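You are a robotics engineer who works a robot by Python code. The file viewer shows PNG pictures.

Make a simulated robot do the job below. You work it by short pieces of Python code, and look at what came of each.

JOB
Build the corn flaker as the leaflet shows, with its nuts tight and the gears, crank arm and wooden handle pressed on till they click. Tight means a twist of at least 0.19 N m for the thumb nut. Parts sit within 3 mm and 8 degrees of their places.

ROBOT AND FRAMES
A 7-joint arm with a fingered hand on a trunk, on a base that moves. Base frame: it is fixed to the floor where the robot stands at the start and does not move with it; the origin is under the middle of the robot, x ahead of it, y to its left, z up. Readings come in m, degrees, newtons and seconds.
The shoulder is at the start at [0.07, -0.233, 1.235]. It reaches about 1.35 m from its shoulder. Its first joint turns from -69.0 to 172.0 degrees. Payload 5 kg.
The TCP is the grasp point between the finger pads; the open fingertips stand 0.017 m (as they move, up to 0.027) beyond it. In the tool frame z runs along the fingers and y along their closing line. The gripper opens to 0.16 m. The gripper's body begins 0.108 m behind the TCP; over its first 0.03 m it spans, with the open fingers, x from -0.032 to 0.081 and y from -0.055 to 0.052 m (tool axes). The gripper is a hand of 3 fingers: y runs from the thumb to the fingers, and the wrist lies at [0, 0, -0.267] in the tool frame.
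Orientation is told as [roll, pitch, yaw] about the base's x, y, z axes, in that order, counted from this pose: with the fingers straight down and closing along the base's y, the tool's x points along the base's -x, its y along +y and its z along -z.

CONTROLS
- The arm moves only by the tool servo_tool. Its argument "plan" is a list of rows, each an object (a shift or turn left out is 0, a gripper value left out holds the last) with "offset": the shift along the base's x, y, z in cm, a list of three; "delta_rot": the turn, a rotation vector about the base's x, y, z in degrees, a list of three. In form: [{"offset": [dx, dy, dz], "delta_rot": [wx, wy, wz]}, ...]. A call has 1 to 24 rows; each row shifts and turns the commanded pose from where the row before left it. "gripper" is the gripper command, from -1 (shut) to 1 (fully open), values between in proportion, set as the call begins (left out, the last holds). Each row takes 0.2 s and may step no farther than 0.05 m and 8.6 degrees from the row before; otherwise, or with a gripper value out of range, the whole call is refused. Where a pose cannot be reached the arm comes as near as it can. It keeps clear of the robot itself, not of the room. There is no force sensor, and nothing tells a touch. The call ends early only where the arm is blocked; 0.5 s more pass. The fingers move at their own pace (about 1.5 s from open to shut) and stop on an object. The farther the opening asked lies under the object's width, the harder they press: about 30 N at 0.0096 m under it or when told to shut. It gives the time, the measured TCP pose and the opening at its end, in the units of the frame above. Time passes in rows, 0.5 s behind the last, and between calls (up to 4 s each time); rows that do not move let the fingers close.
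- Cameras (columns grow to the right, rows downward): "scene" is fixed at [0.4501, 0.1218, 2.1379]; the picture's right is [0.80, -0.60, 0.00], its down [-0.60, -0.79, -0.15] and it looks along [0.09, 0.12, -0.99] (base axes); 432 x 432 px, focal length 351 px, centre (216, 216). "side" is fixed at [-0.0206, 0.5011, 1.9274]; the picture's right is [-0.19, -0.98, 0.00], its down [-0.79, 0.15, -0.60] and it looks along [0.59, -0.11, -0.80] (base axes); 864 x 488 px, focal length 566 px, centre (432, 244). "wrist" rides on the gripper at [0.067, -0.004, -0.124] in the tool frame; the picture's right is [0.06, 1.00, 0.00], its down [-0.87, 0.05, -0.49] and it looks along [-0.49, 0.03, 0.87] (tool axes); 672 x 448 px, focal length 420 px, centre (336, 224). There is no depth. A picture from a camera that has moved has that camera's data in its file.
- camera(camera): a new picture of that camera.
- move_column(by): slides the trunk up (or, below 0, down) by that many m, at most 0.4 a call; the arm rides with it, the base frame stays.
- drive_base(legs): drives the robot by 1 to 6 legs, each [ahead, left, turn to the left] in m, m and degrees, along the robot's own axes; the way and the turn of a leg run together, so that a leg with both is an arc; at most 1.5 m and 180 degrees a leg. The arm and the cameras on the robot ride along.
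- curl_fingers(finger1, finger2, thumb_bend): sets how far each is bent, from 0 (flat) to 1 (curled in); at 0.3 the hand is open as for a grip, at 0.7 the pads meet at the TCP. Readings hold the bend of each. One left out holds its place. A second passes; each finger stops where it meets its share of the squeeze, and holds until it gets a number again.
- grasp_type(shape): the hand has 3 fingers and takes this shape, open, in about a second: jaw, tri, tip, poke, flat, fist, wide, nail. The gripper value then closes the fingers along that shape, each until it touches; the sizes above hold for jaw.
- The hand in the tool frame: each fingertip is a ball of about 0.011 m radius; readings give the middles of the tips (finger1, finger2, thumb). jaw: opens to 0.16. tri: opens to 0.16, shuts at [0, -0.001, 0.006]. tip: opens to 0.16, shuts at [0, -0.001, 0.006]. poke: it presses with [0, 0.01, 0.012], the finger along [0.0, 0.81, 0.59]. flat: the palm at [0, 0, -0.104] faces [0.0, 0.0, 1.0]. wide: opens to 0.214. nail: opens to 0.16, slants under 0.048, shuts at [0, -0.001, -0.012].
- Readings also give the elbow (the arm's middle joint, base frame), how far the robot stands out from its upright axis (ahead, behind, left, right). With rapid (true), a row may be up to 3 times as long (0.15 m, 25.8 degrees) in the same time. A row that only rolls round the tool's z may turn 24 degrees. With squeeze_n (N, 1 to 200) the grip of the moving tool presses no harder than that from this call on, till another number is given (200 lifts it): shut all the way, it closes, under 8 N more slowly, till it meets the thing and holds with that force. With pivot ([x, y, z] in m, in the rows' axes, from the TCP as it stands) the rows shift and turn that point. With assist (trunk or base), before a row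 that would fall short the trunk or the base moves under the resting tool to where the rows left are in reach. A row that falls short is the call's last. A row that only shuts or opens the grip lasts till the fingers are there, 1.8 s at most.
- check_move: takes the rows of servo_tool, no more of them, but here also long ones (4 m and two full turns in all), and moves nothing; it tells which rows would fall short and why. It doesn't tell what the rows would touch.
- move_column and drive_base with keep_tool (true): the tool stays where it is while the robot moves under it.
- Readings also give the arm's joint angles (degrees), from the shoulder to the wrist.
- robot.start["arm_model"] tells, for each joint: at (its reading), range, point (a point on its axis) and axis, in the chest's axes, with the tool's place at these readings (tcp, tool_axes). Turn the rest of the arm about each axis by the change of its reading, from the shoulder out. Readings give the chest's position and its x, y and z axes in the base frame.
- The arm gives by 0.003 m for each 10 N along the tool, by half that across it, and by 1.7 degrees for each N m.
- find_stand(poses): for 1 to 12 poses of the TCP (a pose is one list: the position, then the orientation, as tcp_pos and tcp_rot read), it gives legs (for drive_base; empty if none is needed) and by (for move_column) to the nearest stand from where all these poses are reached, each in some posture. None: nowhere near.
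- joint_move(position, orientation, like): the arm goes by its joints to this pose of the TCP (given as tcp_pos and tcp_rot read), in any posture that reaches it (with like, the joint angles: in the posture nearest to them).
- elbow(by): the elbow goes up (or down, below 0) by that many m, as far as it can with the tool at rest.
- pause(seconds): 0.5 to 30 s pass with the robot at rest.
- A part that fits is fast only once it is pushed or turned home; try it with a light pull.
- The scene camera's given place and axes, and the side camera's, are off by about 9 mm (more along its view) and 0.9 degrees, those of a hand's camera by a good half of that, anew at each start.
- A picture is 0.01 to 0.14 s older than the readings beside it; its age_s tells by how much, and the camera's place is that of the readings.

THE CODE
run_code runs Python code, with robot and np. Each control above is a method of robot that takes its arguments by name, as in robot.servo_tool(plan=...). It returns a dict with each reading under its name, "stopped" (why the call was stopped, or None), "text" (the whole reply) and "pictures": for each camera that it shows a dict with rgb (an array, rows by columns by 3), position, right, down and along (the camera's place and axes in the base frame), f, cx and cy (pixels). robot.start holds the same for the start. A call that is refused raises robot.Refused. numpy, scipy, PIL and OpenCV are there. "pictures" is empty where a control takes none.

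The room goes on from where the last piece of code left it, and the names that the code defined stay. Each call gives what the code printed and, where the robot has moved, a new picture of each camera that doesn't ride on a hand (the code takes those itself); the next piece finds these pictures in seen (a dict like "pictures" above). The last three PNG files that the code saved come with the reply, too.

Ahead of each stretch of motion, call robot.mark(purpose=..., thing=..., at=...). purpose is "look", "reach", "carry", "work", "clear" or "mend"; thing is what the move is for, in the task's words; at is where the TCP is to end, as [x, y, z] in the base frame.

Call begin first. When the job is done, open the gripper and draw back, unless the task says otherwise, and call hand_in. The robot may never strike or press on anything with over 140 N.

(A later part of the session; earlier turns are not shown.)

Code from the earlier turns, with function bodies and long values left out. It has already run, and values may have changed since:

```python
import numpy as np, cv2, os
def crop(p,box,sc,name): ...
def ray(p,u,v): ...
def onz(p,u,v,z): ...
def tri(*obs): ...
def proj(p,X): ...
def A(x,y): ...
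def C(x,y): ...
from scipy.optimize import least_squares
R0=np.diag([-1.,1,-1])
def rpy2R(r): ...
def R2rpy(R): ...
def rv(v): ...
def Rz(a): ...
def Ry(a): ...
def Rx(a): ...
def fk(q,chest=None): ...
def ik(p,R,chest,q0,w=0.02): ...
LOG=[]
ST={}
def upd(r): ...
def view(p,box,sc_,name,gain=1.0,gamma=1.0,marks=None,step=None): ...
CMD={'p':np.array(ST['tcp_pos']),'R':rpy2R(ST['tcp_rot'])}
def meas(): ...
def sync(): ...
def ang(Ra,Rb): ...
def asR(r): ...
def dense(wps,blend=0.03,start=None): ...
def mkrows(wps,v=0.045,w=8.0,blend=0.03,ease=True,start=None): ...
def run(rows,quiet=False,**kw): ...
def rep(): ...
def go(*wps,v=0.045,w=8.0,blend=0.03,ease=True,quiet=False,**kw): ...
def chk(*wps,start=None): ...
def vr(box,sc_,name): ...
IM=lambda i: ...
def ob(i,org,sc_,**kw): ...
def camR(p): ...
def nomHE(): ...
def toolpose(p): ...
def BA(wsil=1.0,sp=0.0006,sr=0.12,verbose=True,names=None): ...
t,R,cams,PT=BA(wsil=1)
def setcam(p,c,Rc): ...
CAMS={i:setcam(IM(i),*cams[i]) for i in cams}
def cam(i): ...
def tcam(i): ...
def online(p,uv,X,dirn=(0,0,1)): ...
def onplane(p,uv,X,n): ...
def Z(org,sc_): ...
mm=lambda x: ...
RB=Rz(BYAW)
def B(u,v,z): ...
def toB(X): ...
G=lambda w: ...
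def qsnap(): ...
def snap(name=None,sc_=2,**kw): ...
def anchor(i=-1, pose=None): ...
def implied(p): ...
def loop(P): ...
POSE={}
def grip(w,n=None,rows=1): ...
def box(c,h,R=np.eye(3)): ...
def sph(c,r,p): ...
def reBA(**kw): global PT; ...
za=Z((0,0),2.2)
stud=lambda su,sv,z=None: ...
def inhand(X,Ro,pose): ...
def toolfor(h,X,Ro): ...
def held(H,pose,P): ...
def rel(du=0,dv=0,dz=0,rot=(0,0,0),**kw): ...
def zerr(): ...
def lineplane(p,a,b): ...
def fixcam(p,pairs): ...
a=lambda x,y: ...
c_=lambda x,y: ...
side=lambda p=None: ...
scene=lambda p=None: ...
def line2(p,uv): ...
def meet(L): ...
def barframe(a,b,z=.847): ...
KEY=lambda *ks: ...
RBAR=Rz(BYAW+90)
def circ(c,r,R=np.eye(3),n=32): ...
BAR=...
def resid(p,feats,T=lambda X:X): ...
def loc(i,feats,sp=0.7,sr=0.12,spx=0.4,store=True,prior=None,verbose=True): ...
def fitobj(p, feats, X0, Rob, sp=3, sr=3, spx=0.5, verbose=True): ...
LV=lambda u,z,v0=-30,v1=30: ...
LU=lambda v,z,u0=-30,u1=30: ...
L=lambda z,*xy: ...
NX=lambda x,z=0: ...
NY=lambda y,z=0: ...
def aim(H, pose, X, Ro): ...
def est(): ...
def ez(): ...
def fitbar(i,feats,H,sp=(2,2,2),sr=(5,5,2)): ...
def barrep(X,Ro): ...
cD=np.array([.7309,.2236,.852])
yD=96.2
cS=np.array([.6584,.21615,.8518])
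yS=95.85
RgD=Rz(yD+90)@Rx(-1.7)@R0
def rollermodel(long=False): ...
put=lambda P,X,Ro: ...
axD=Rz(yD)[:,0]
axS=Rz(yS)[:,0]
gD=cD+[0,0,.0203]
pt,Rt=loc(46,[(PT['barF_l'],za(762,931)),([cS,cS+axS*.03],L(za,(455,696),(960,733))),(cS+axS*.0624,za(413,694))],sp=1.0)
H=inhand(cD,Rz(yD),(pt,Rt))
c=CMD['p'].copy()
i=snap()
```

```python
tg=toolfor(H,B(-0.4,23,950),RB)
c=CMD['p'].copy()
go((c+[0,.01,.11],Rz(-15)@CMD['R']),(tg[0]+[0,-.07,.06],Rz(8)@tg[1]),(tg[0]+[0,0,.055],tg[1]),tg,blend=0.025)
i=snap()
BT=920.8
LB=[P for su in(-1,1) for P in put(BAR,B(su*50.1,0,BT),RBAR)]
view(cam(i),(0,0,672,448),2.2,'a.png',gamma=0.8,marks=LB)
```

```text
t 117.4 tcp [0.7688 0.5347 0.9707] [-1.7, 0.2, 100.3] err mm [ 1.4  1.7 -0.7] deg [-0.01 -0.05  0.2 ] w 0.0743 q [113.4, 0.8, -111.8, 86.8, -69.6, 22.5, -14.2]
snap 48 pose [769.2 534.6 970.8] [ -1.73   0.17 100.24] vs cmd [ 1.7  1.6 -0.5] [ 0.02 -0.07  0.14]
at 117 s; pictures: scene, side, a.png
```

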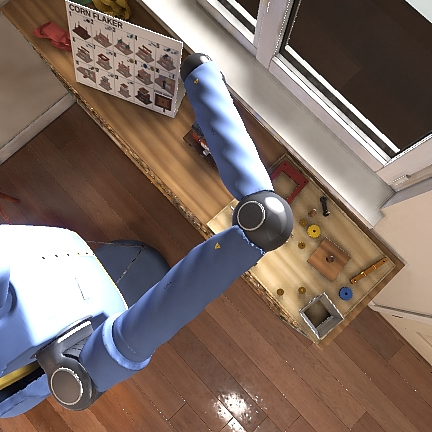

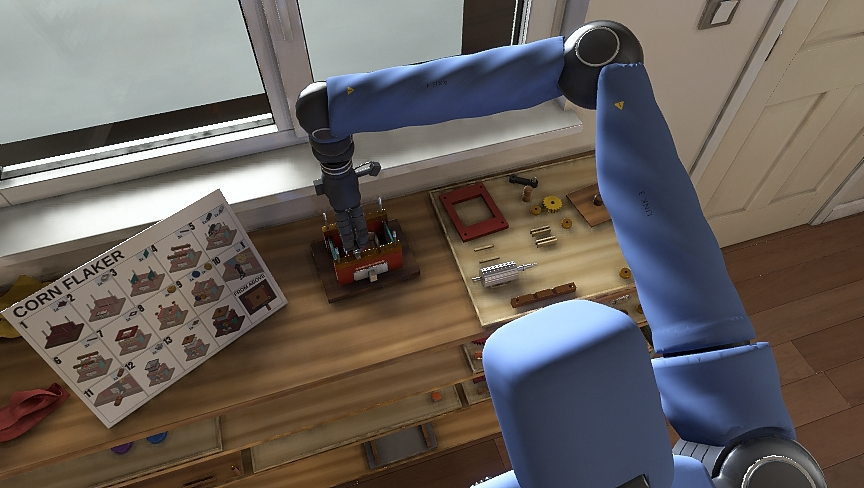

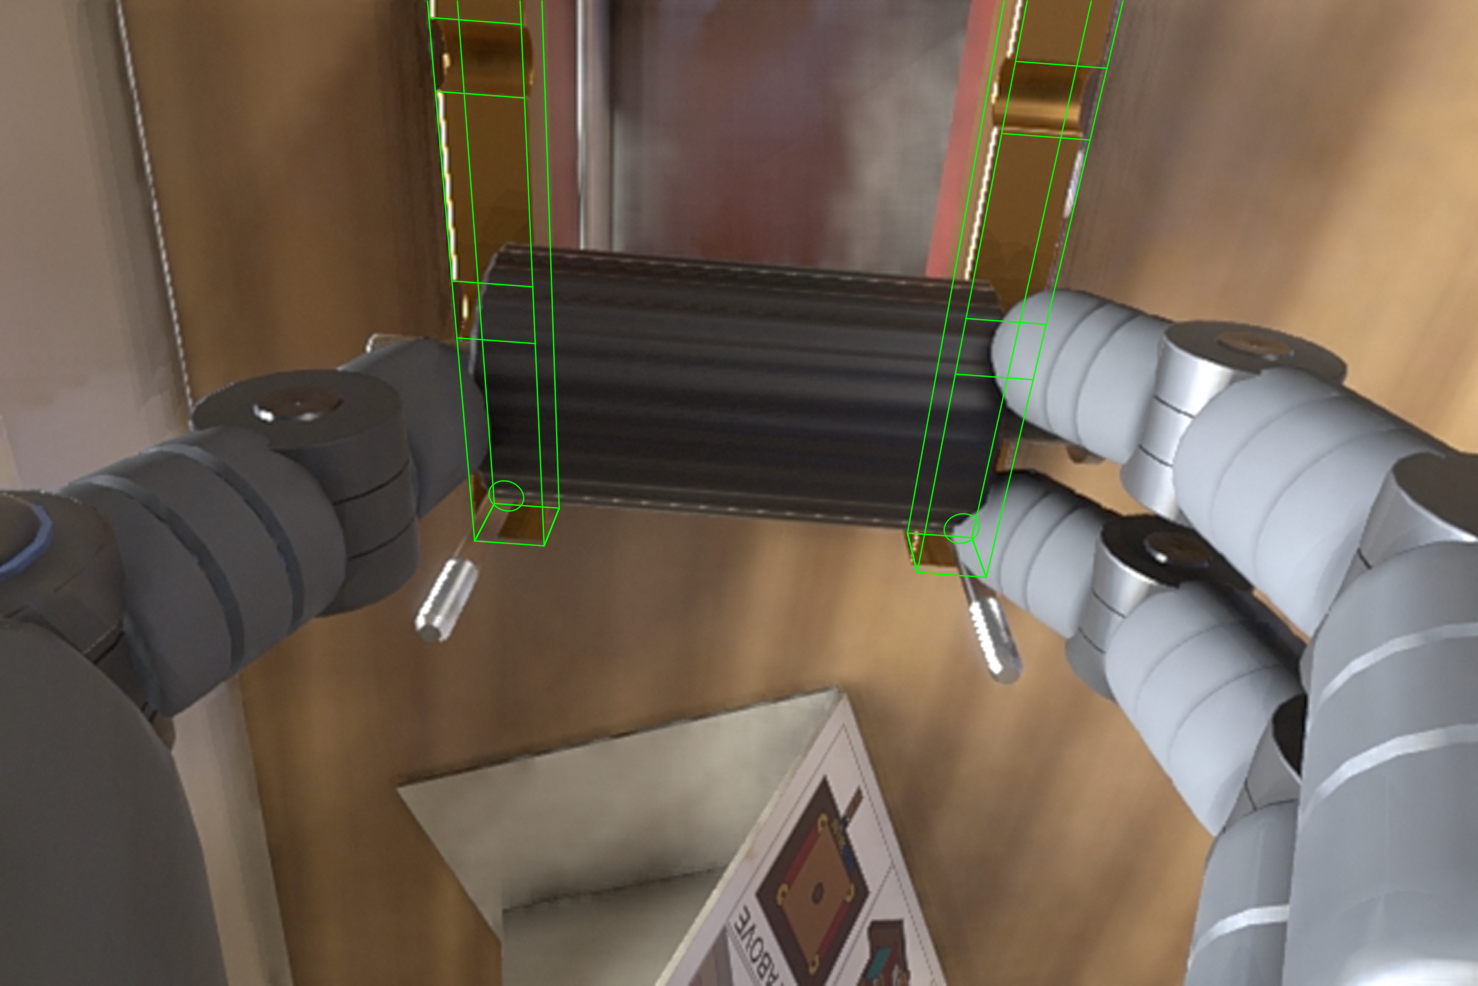

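```python
pt,Rt=loc(48,[(stud(1,1),za(431,632)),(stud(-1,1),za(1006,669)),(LU(-28.6,BT,45,55),L(za,(480,20),(1060,62))),(LU(-17,BT,45,55),L(za,(480,93),(1045,133))),(LV(57.7,BT),L(za,(432,8),(454,270))),(LV(-42.5,BT),L(za,(1016,8),(969,270)))])
def fitroller(i,H,sil,ends,r=21.8,sp=(2,2,1),sr=(.01,1.5,1.5)):
    pt,Rt=POSE[i];X0=pt+Rt@H[0];Ro0=Rt@H[1];p=cam(i)
    def e(x):
        X=X0+Ro0@x[:3]/1000;Ro=Ro0@rv(x[3:]);out=[]
        for uv,rr in sil:
            o,d=ray(p,*uv);n=np.cross(d,Ro[:,0]);n/=np.linalg.norm(n);out.append(abs((X-o)@n)*1000-rr)
        for uv,xx,rr in ends:
            c=X+Ro[:,0]*xx/1000;cc=proj(p,circ(c,rr/1000,Ro@Ry(90),n=720));out.append(np.linalg.norm(cc-uv,axis=1).min()*0.37)
        return np.array(out)
    x=least_squares(lambda x:np.r_[e(x)/.25,x[:3]/np.array(sp),x[3:]/np.array(sr)],np.zeros(6)+1e-3,diff_step=None,x_scale=1,method='lm').x
    X=X0+Ro0@x[:3]/1000;Ro=Ro0@rv(x[3:]);print('corr',np.round(x,2),'res',np.round(e(x),2));print('axis at bars',[toB(X+Ro[:,0]*a_).tolist() for a_ in(-.05,0,.05)])
    return inhand(X,Ro,(pt,Rt))
H=fitroller(48,H,[(za(*xy),21.8) for xy in[(560,249),(950,279),(560,505),(900,528)]]+[(za(400,335),4.6)],[(za(471,365),39.6,21.8),(za(1003,430),-39.6,21.8)])
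view(cam(48),(150,90,530,270),4,'a.png',gamma=0.6,marks=[held(H,POSE[48],P) for P in rollermodel()[:2]+rollermodel()[2:6]])
print(aim(H,(pt,Rt),B(-0.4,23,930),RB))
```

```text
loc 48 corr [-1.05  0.1   1.27 -0.1  -0.06 -0.11] res [ 0.7 -1.4  0.1 -0.1  0.   0.2 -0.   0.4 -2.7 -2.1  1.2  0.3]
corr [-0.6  -0.33 -0.77 -0.   -0.54 -0.78] res [-0.56 -0.27 -0.02 -0.49  0.4   0.19  0.2 ]
axis at bars [[-50.0, 24.8, 949.4], [0.0, 24.2, 950.0], [50.0, 23.5, 950.5]]
(array([ -0.1453,  -1.2116, -19.965 ]), array([0.0962, 0.659 , 0.746 ]))
at 117 s; pictures: a.png
```

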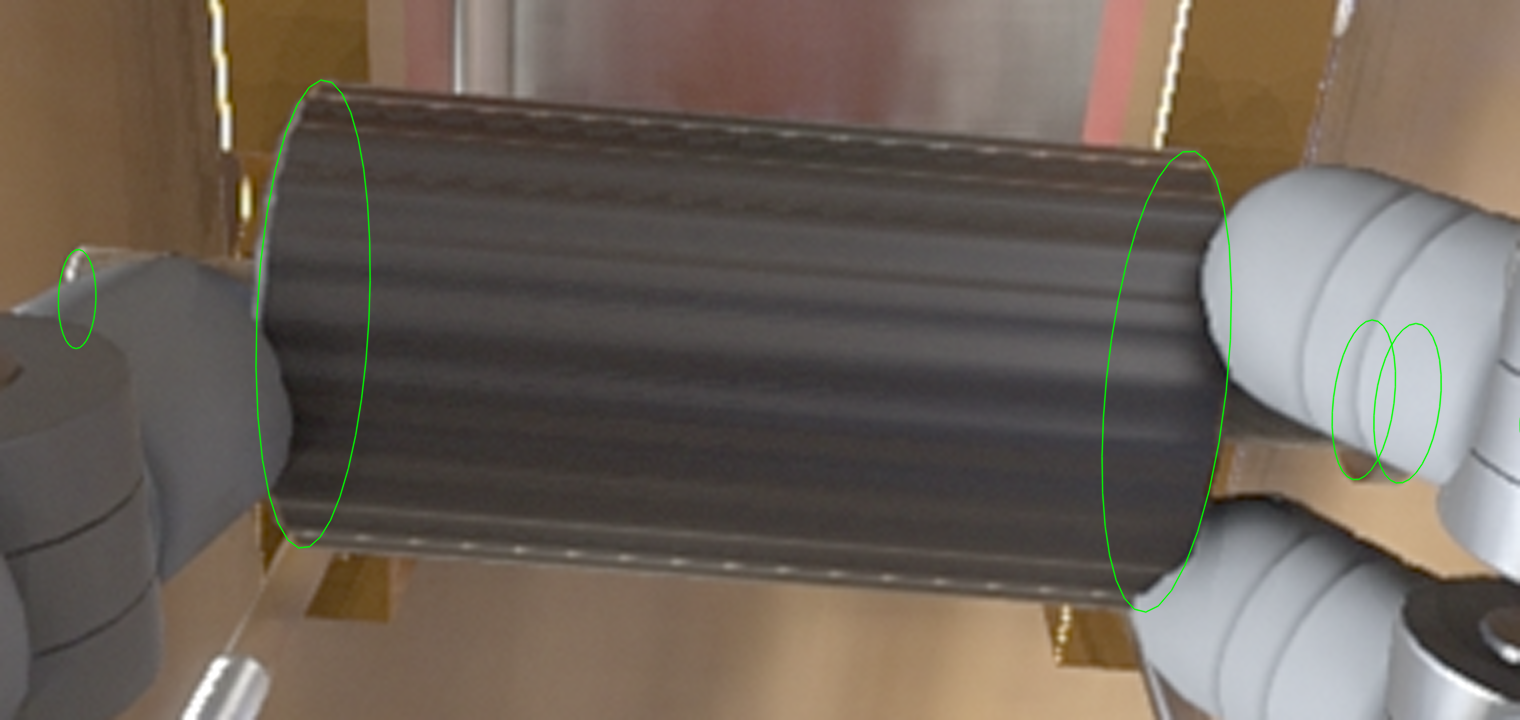

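```python
anchor(pose=(pt,Rt))
go(toolfor(H,B(-0.4,23,940),RB),toolfor(H,B(-0.4,23,928),RB),v=0.008,blend=0.003)
e0=ez()
rel(0,0,-7.3,v=0.004,ease=False);print(e0,ez())
i=snap()
view(cam(i),(0,0,672,448),2.2,'a.png',gamma=0.7)
print(toB(toolpose(LOG[i])[0]+toolpose(LOG[i])[1]@H[0]))
```

```text
t 118.5 tcp [0.7695 0.5335 0.9561] [0.0, 0.0, 100.7] err mm [1.3 0.  6. ] deg [-0.03  1.13 -0.18] w 0.0741 q [112.2, 0.4, -112.8, 85.4, -69.2, 23.7, -15.7]
t 119.2 tcp [0.7689 0.5333 0.9506] [0.2, -0.2, 100.6] err mm [ 0.7 -0.2  7.8] deg [ 0.13  1.36 -0.28] w 0.0747 q [111.8, 0.3, -112.9, 85.1, -69.1, 23.6, -15.8]
6.003583396852696 8.10571273584304
snap 51 pose [769.9 532.8 950.9] [  0.12  -0.15 100.61] vs cmd [ 1.7 -0.7  8.1] [ 0.09  1.28 -0.27]
[  0.7  22.2 928.8]
at 119 s; pictures: scene, side, a.png
```

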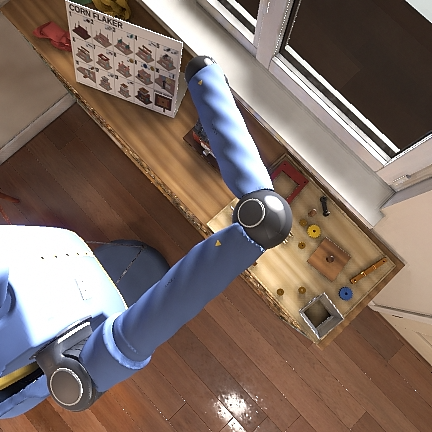

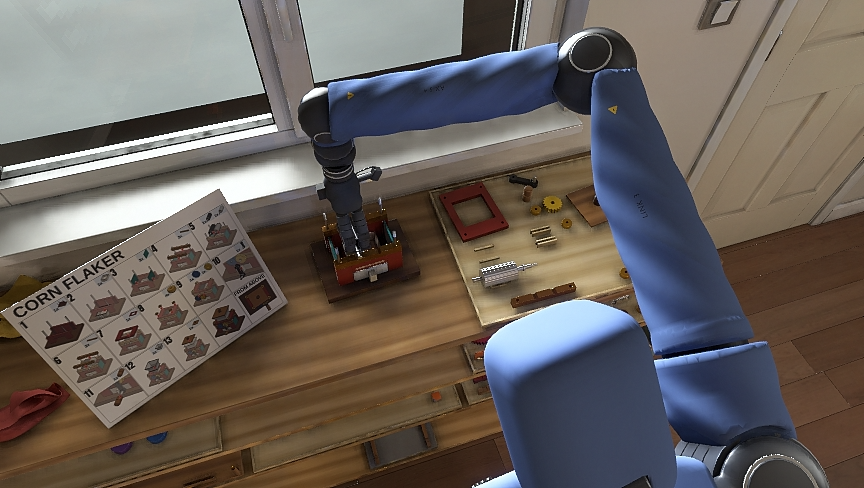

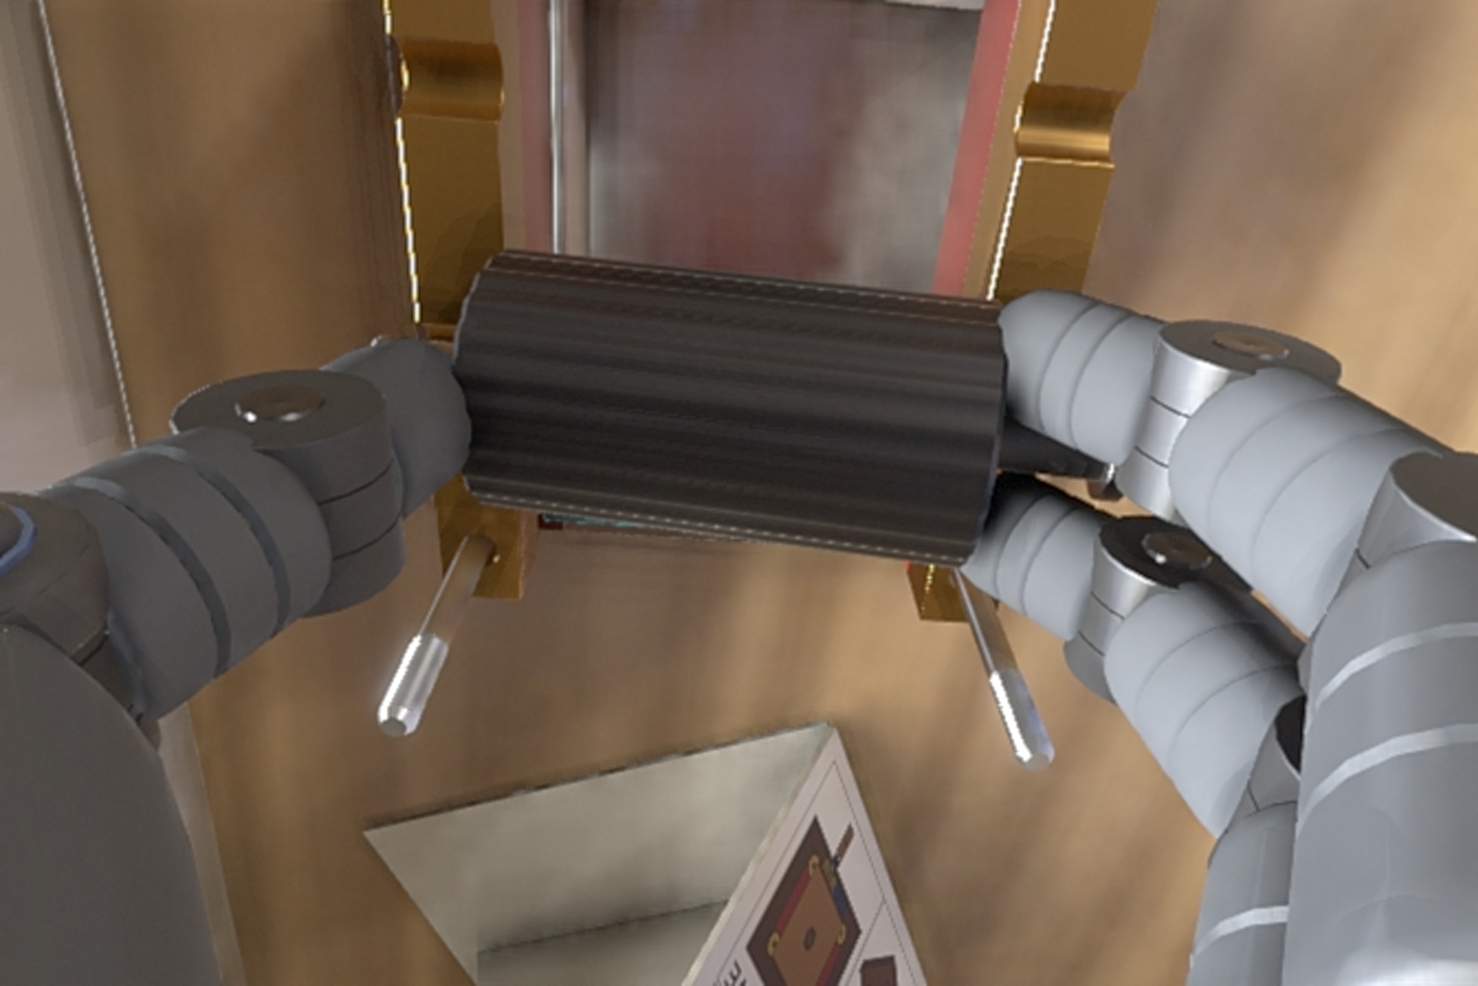

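```python
pt,Rt=loc(51,[(stud(1,1),za(395,726)),(stud(-1,1),za(1037,757)),(LU(-28.6,BT,45,55),L(za,(445,41),(1075,88))),(LU(-17,BT,45,55),L(za,(450,120),(1065,163))),(LV(-42.6,BT),L(za,(1052,8),(990,295)))])
Hprev=H
H=fitroller(51,H,[(za(*xy),21.8) for xy in[(560,255),(950,295),(560,514),(900,559)]]+[(za(395,337),4.6)],[(za(455,350),39.6,21.8),(za(1001,440),-39.6,21.8),(za(985,530),-39.6,21.8)],sp=(4,3,6),sr=(.01,8,4))
view(cam(51),(150,90,530,300),4,'a.png',gamma=0.6,marks=[held(H,POSE[51],P) for P in rollermodel()[:2]+rollermodel()[2:6]]+LB[:1]+LB[7:8])
view(side(),(315,205,405,295),12,'b.png',gamma=0.6)
print([toB(onz(cam(51),*za(*xy),BT/1000)) for xy in[(497,20),(502,230),(384,10),(414,310),(1052,8),(990,295),(1158,5),(1084,290)]])
```

```text
loc 51 corr [-0.63 -0.1   0.72 -0.08  0.03 -0.13] res [ 0.5  0.2 -0.5  0.3 -1.1 -0.6  0.1  1.1 -0.4  0.5]
corr [0.2  0.11 6.09 0.   6.53 0.37] res [-0.53 -0.25 -0.28 -0.18  0.22  0.27  0.15  0.4 ]
axis at bars [[-49.2, 22.2, 942.4], [0.4, 22.3, 935.6], [49.9, 22.3, 928.8]]
[array([ 39.9, -31.7, 920.8]), array([ 40.9,  -0.4, 920.8]), array([ 56.6, -31.8, 920.8]), array([ 56.9,  14.5, 920.8]), array([-42.7, -39. , 920.8]), array([-42.4,   5. , 920.8]), array([-58.4, -40.5, 920.8]), array([-58.4,   3. , 920.8])]
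at 119 s; pictures: a.png, b.png
```

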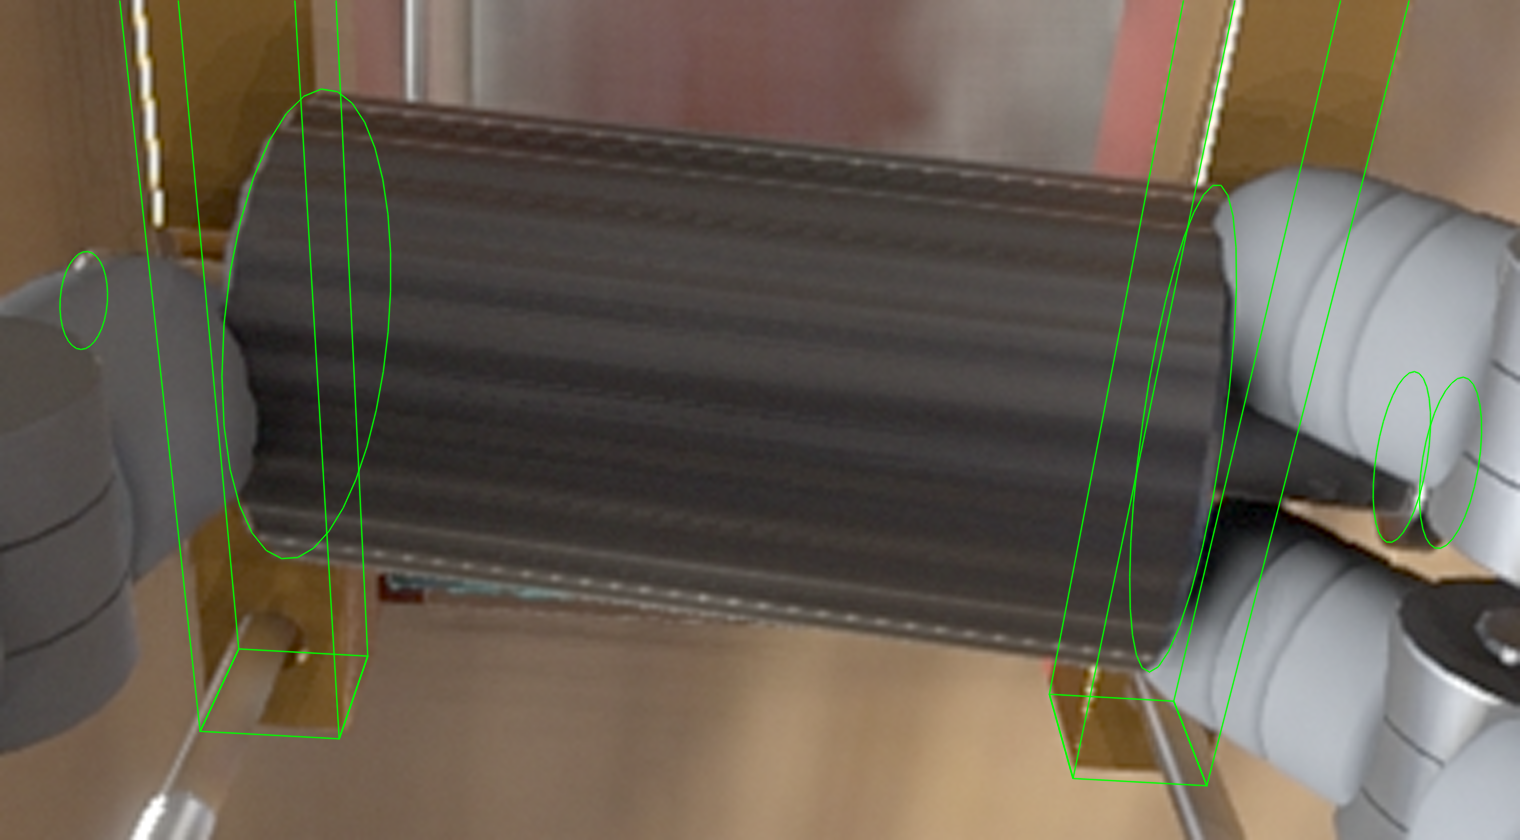

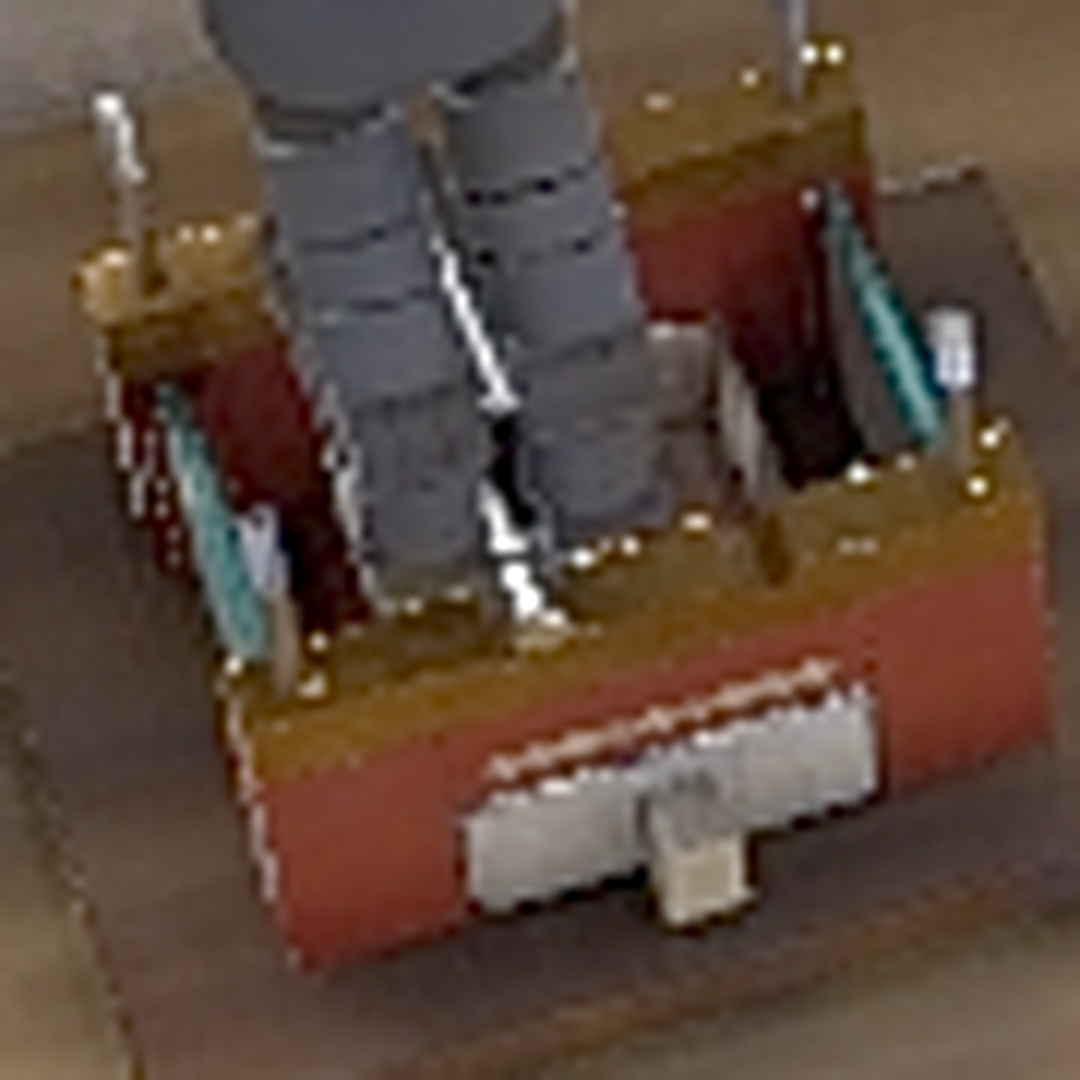

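```python
robot.mark(purpose='mend',thing='dark roller',at=toolfor(H,B(0.5,23,926),RB@Ry(5))[0].tolist())
rel(0,0,10.5,v=0.004,ease=False)
i=snap()
view(cam(i),(0,0,672,448),2.2,'a.png',gamma=0.7,marks=[held(H,toolpose(LOG[i]),P) for P in rollermodel()[:6]])
```

```text
t 120.1 tcp [0.7682 0.5333 0.9527] [-0.5, 0.1, 100.7] err mm [ 0.  -0.2 -0.6] deg [-0.04  0.62 -0.18] w 0.0747 q [112.1, 0.6, -112.6, 86.1, -69.1, 22.8, -15.2]
snap 52 pose [769.6 532.8 953.2] [ -0.51   0.08 100.73] vs cmd [ 1.4 -0.6 -0.1] [-0.02  0.62 -0.15]
at 120 s; pictures: scene, side, a.png
```

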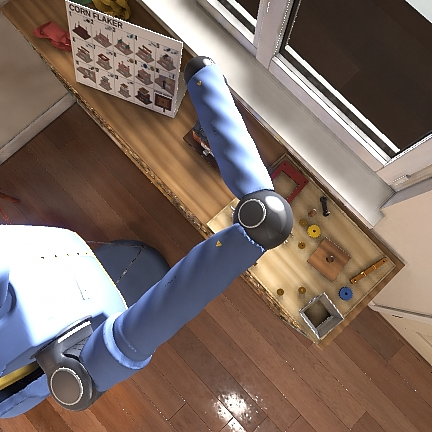

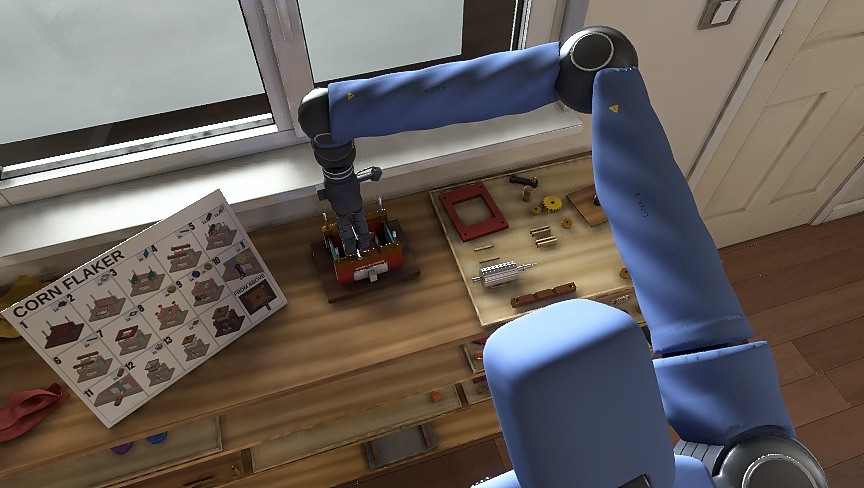

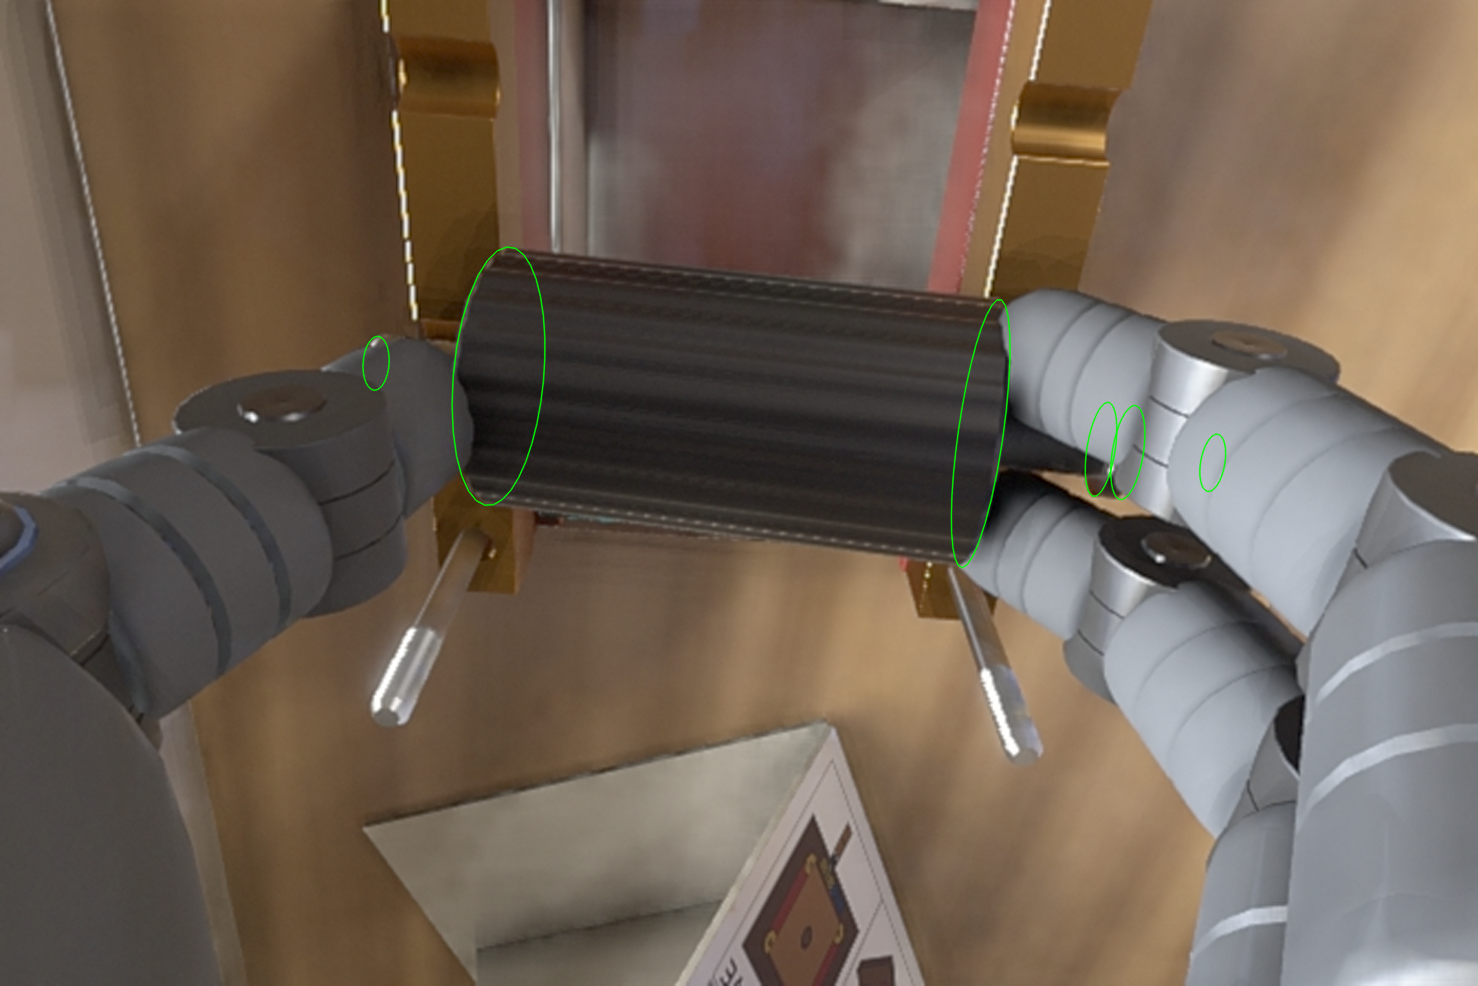

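```python
pt,Rt=loc(52,[(stud(1,1),za(387,715)),(stud(-1,1),za(1025,753)),(LU(-28.6,BT,45,55),L(za,(443,39),(1072,88))),(LU(-17,BT,45,55),L(za,(448,117),(1062,163))),(LV(-42.6,BT),L(za,(1048,8),(987,295)))])
H=fitroller(52,H,[(za(*xy),21.5) for xy in[(560,255),(950,294),(560,513),(900,556)]]+[(za(395,336),4.6)],[(za(456,350),39.6,21.5),(za(1002,440),-39.6,21.5),(za(985,530),-39.6,21.5)],sp=(1,1,1),sr=(.01,1,1))
def edges(H,pose): return [toB(x).tolist() for x in held(H,pose,np.array([[-.0398,0,-.0218],[.0398,0,-.0218],[.0398,0,-.008],[-.0593,0,-.0076]]))]
print(edges(H,(pt,Rt)))
print([toB(pt+Rt@t_) for t_ in np.array(ST['fingertips'])])
print([toB(onz(cam(52),*za(*xy),BT/1000)) for xy in[(494,130),(499,235),(381,10),(413,310),(1048,8),(987,295),(1152,5),(1079,290)]])
view(cam(52),(150,0,300,290),4.5,'a.png',gamma=0.6)
view(cam(52),(400,0,560,290),4.5,'b.png',gamma=0.6)
```

```text
loc 52 corr [-1.38 -0.23 -0.12  0.01 -0.07 -0.01] res [ 1.7  0.1  0.2  0.6 -1.5 -0.2 -0.2  1.2 -0.7 -0.4]
corr [-0.11 -0.31  0.27 -0.   -0.    0.1 ] res [-0.41 -0.09 -0.06 -0.2   0.3   0.17  0.12  0.3 ]
axis at bars [[-50.2, 21.7, 943.5], [-0.5, 22.0, 937.4], [49.1, 22.2, 931.2]]
[[-42.7, 21.8, 920.6], [36.3, 22.2, 910.8], [38.0, 22.2, 924.5], [-60.3, 21.6, 937.1]]
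[array([-47.8,   6.1, 946.3]), array([-48.2,  36.9, 946.2]), array([ 50.1,  22.7, 948.6])]
[array([ 41.3, -15.5, 920.8]), array([ 41.4,   1.2, 920.8]), array([ 57.5, -31.4, 920.8]), array([ 57.3,  15.5, 920.8]), array([-42.8, -39.2, 920.8]), array([-42.7,   5.1, 920.8]), array([-58.2, -40.7, 920.8]), array([-58.4,   3. , 920.8])]
at 120 s; pictures: a.png, b.png
```

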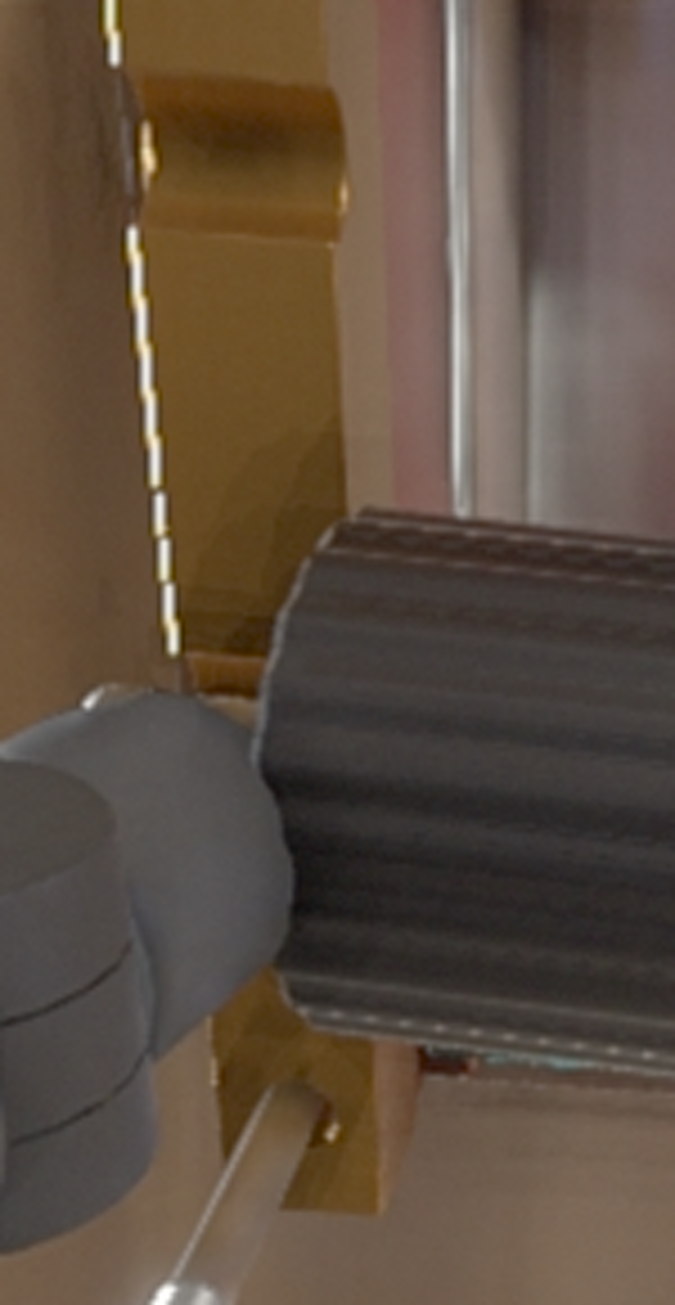

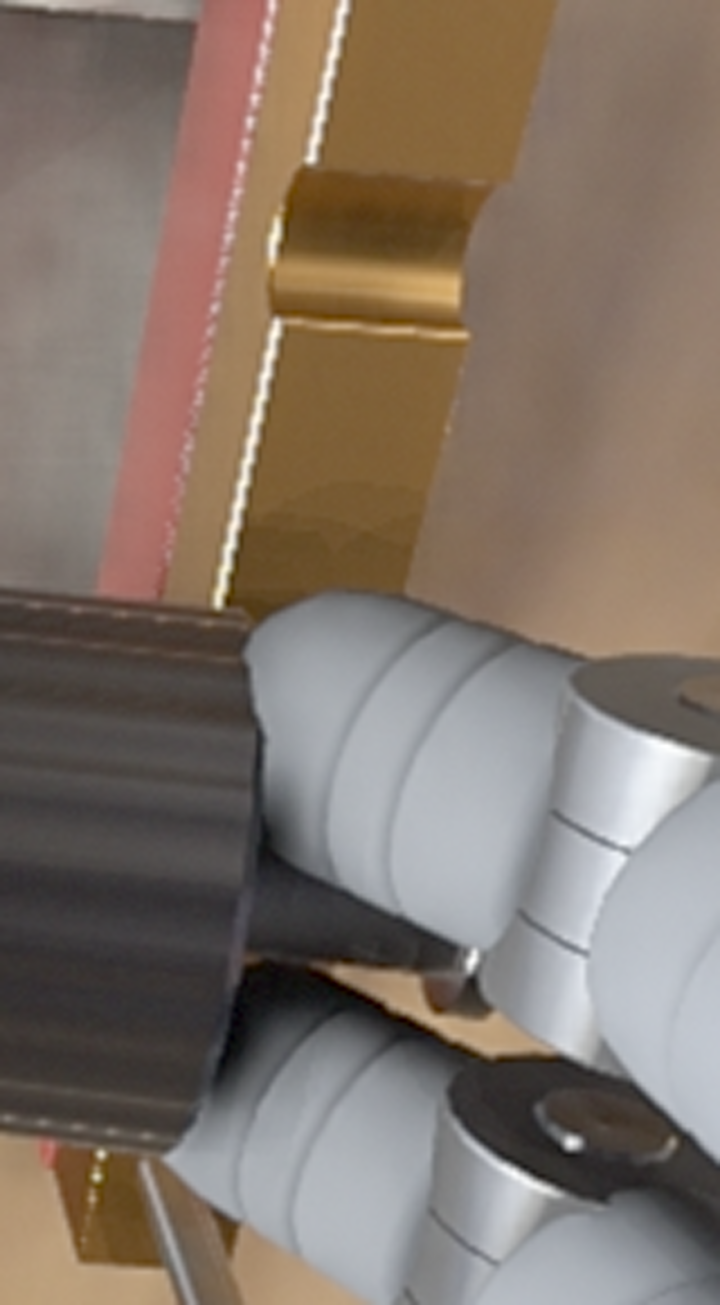

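```python
anchor(pose=(pt,Rt))
rel(2.3,0.8,0.3)
def down(total,step=3,lim=1.6,rot=(0,0,0),du=0,dv=0):
    e0=ez();n=int(np.ceil(total/step-1e-6))
    for k in range(n):
        rel(du/n,dv/n,-total/n,rot=np.array(rot)/n,quiet=True,v=0.006,ease=False);e=ez()-e0;print('  down',round((k+1)*total/n,1),'lag',round(e,1))
        if e>lim: return False
    return True
ok=down(4,4)
i=snap()
view(cam(i),(0,0,672,448),2.2,'a.png',gamma=0.7,marks=[held(H,toolpose(LOG[i]),P) for P in rollermodel()[:6]])
```

```text
t 120.5 tcp [0.7683 0.5314 0.9534] [-0.6, 0.2, 100.8] err mm [-2.1 -2.4 -0. ] deg [-0.1  -0.04  0.08] w 0.0748 q [112.1, 0.6, -112.6, 86.1, -69.1, 22.7, -15.2]
  down 4.0 lag 3.4
snap 55 pose [769.8 533.  952.8] [ -0.21   0.01 100.78] vs cmd [-0.6 -0.7  3.4] [0.01 0.38 0.06]
at 121 s; pictures: scene, side, a.png
```

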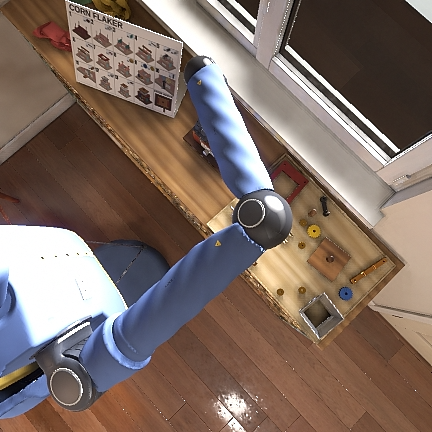

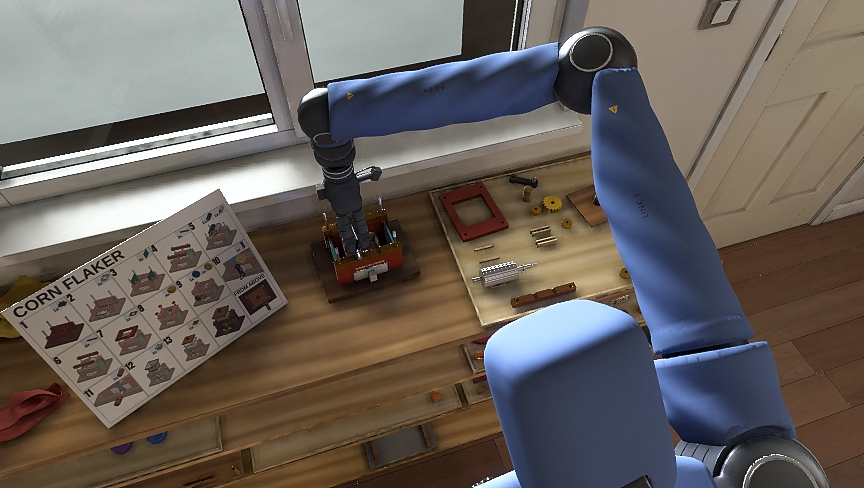

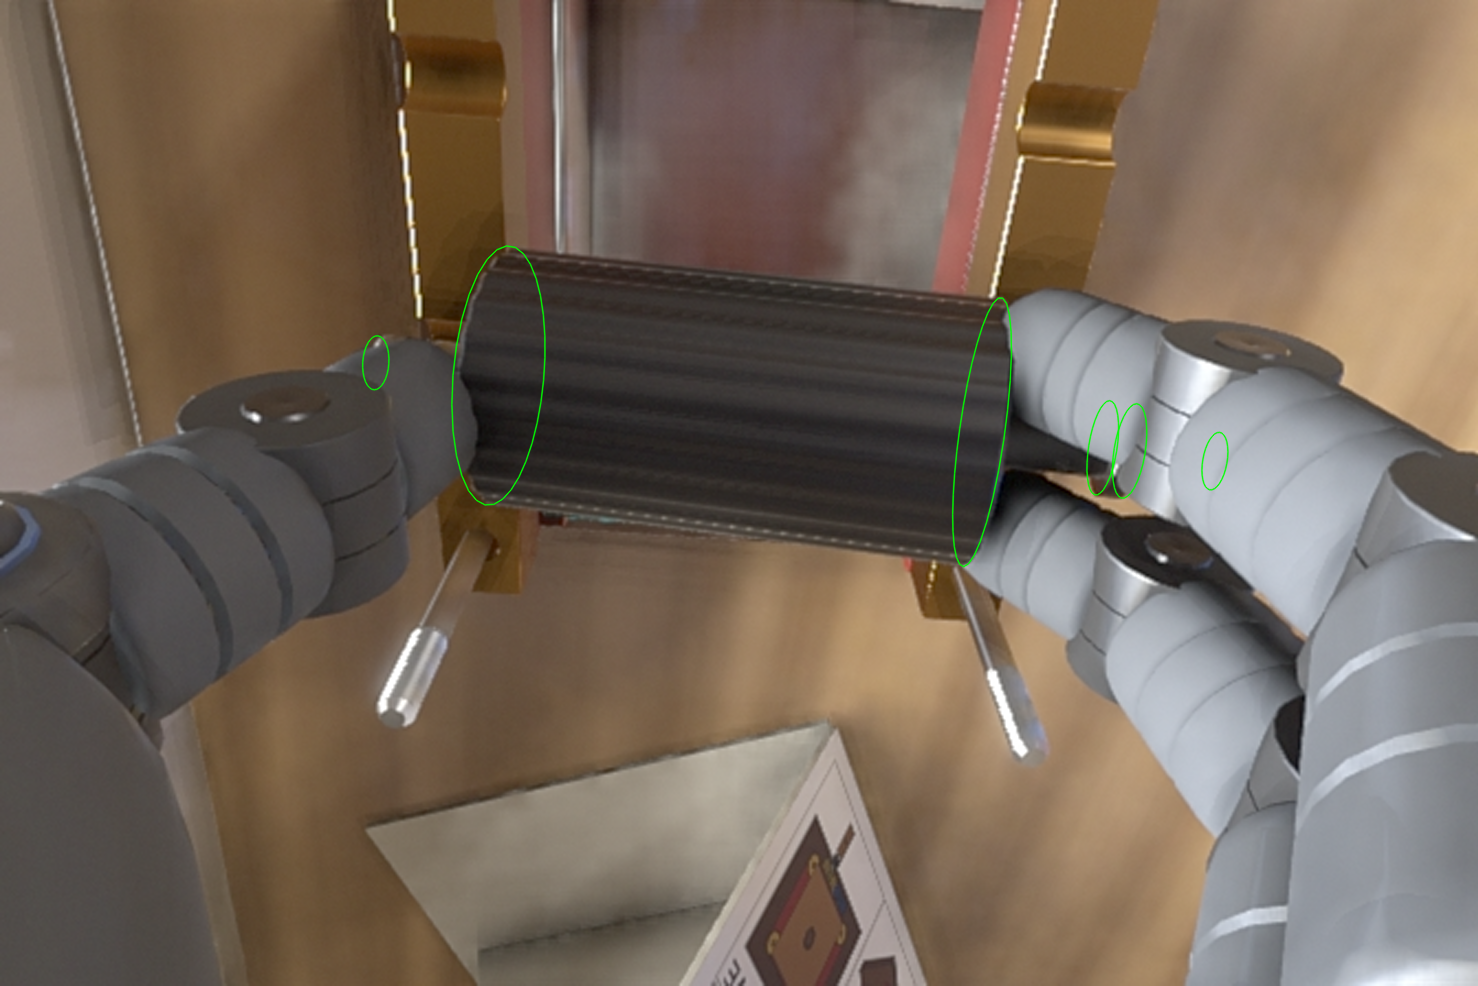

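```python
FEATS={}
_loc=loc
def loc(i,feats,**kw):
    FEATS[i]=feats;return _loc(i,feats,**kw)
def gray(p): return cv2.GaussianBlur(p['rgb'].astype(np.float32)**0.8,(0,0),0.7)
def match(g0,g1,uv0,uv1,h=7,sr_=9):
    T=cv2.getRectSubPix(g0,(2*h+1,2*h+1),(float(uv0[0]-.5),float(uv0[1]-.5)));W_=cv2.getRectSubPix(g1,(2*(h+sr_)+1,)*2,(float(uv1[0]-.5),float(uv1[1]-.5)))
    return cv2.matchTemplate(W_,T,cv2.TM_CCOEFF_NORMED)
def sub(a_,k):
    if 0<k<len(a_)-1:
        den=a_[k-1]-2*a_[k]+a_[k+1]
        if den<0: return k+0.5*(a_[k-1]-a_[k+1])/den
    return float(k)
def track(ref,i,verbose=False,sr_=7,**kw):
    p0=cam(ref);CAMS.pop(i,None);p1=cam(i);g0,g1=gray(p0),gray(p1);out=[]
    for f_ in FEATS[ref]:
        X=np.array(f_[0],float);uv=np.array(f_[1],float).reshape(-1,2)
        for w_ in uv:
            P=X if X.ndim==1 else online(p0,w_,X[0],(X[1]-X[0])/np.linalg.norm(X[1]-X[0]))[0]
            pr=w_+proj(p1,P)-proj(p0,P)
            if min(pr[0],pr[1],672-pr[0],448-pr[1])<1: continue
            M=match(g0,g1,w_,pr,sr_=sr_)
            if X.ndim==1:
                y,x=np.unravel_index(M.argmax(),M.shape);q=M[y,x];d=np.array([sub(M[y],x),sub(M[:,x],y)])-sr_
            else:
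                t_=proj(p1,X[1])-proj(p1,X[0]);n=np.array([-t_[1],t_[0]])/np.linalg.norm(t_);ks=np.arange(-sr_,sr_+1)
                from scipy.ndimage import map_coordinates
                a_=map_coordinates(M,[sr_+ks*n[1],sr_+ks*n[0]],order=3,mode='nearest');k=a_.argmax();q=a_[k];d=(sub(a_,k)-sr_)*n
            if q>0.6: out.append((X,pr+d))
    if verbose: print('tracked',len(out))
    return loc(i,out,verbose=verbose,**kw)
FEATS[52]=[(stud(1,1),za(387,715)),(stud(-1,1),za(1025,753)),(LU(-28.6,BT,45,55),L(za,(443,39),(1072,88))),(LU(-17,BT,45,55),L(za,(448,117),(1062,163))),(LV(-42.6,BT),L(za,(1046,20),(1005,200),(990,280))),(LV(57.3,BT),L(za,(399,170),(409,280)))]
POSE[52]=loc(52,FEATS[52])
ps=track(52,55,True);print(edges(H,POSE[52]),edges(H,ps))
rel(0,0,5.5,quiet=True)
i=qsnap()['i'];ps=track(52,i,True);print(edges(H,ps));rep()
```

```text
loc 52 corr [-1.41 -0.23 -0.09 -0.01 -0.06 -0.01] res [ 1.6  0.1  0.1  0.6 -1.4 -0.2 -0.2  1.2 -1.1  0.4 -0.4 -0.3  0.2]
tracked 11
loc 55 corr [-0.41 -0.12  0.02 -0.07 -0.14 -0.03] res [ 2.   0.3 -0.2  0.1 -1.4 -0.1 -0.1  1.2 -0.8  0.6 -0.2 -0.6  0.2]
[[-42.8, 21.8, 920.7], [36.2, 22.2, 910.9], [37.9, 22.2, 924.5], [-60.4, 21.6, 937.2]] [[-41.7, 21.9, 920.5], [37.2, 22.4, 910.4], [39.0, 22.3, 924.1], [-59.2, 21.7, 937.1]]
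tracked 11
loc 56 corr [ 0.02  0.53 -0.32 -0.12 -0.04  0.1 ] res [ 1.7  0.2 -0.8  0.3 -1.1 -0.7  0.5  0.4 -0.6  0.7 -0.2 -0.2  0.1]
[[-41.5, 23.0, 921.8], [37.6, 23.6, 912.6], [39.2, 23.6, 926.3], [-59.2, 22.9, 938.2]]
t 122.4 tcp [0.7685 0.533  0.955 ] [-0.9, 0.1, 100.7] err mm [-1.9 -0.8  0.1] deg [ 0.05 -0.32 -0.02] w 0.0748 q [112.2, 0.6, -112.5, 86.3, -69.0, 22.2, -14.9]
at 122 s; pictures: scene, side
```

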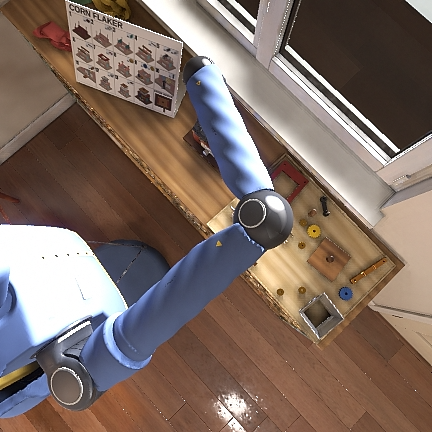

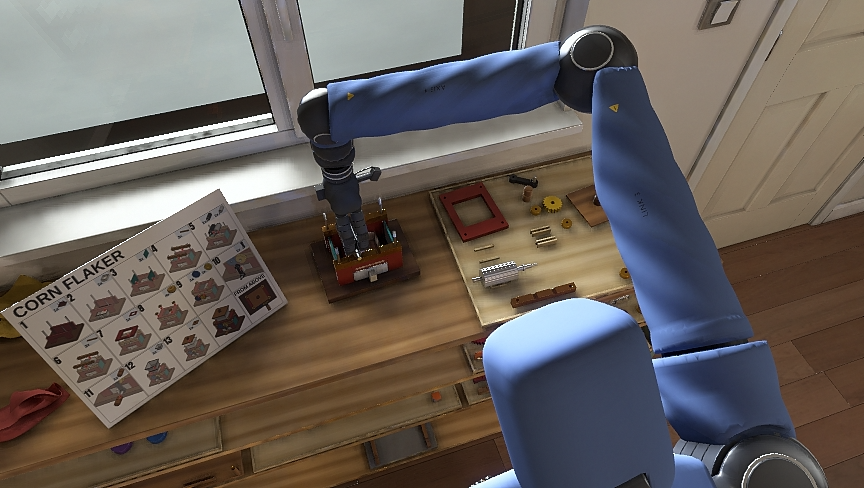

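```python
anchor(pose=ps)
X=ps[0]+ps[1]@H[0];Ro=ps[1]@H[1]
go(toolfor(H,X+RB@[.0008,0,.002],rv(RB@[0,-3,0])@Ro),w=1.5,ease=False)
i=qsnap()['i'];ps=track(52,i,True);print(edges(H,ps),toB(ps[0]+ps[1]@H[0]))
view(cam(i),(0,0,672,448),2.2,'a.png',gamma=0.7,marks=[held(H,ps,P) for P in rollermodel()[:6]])
```

```text
t 123.4 tcp [0.7693 0.5353 0.9549] [-4.2, 0.1, 100.7] err mm [ 0.3  1.2 -1.7] deg [ 0.18 -0.17 -0.14] w 0.0748 q [113.0, 1.2, -112.6, 88.8, -67.6, 19.1, -12.8]
tracked 11
loc 57 corr [ 0.02 -0.71  1.47 -0.12 -0.    0.11] res [ 1.2  0.5 -0.6  0.9 -1.2 -1.1  0.2  0.3 -0.6  0.4 -0.5 -0.1  0.4]
[[-39.1, 22.8, 921.3], [40.4, 23.4, 916.5], [41.2, 23.4, 930.2], [-57.7, 22.7, 936.7]] [  2.   23.1 940.6]
at 123 s; pictures: scene, side, a.png
```

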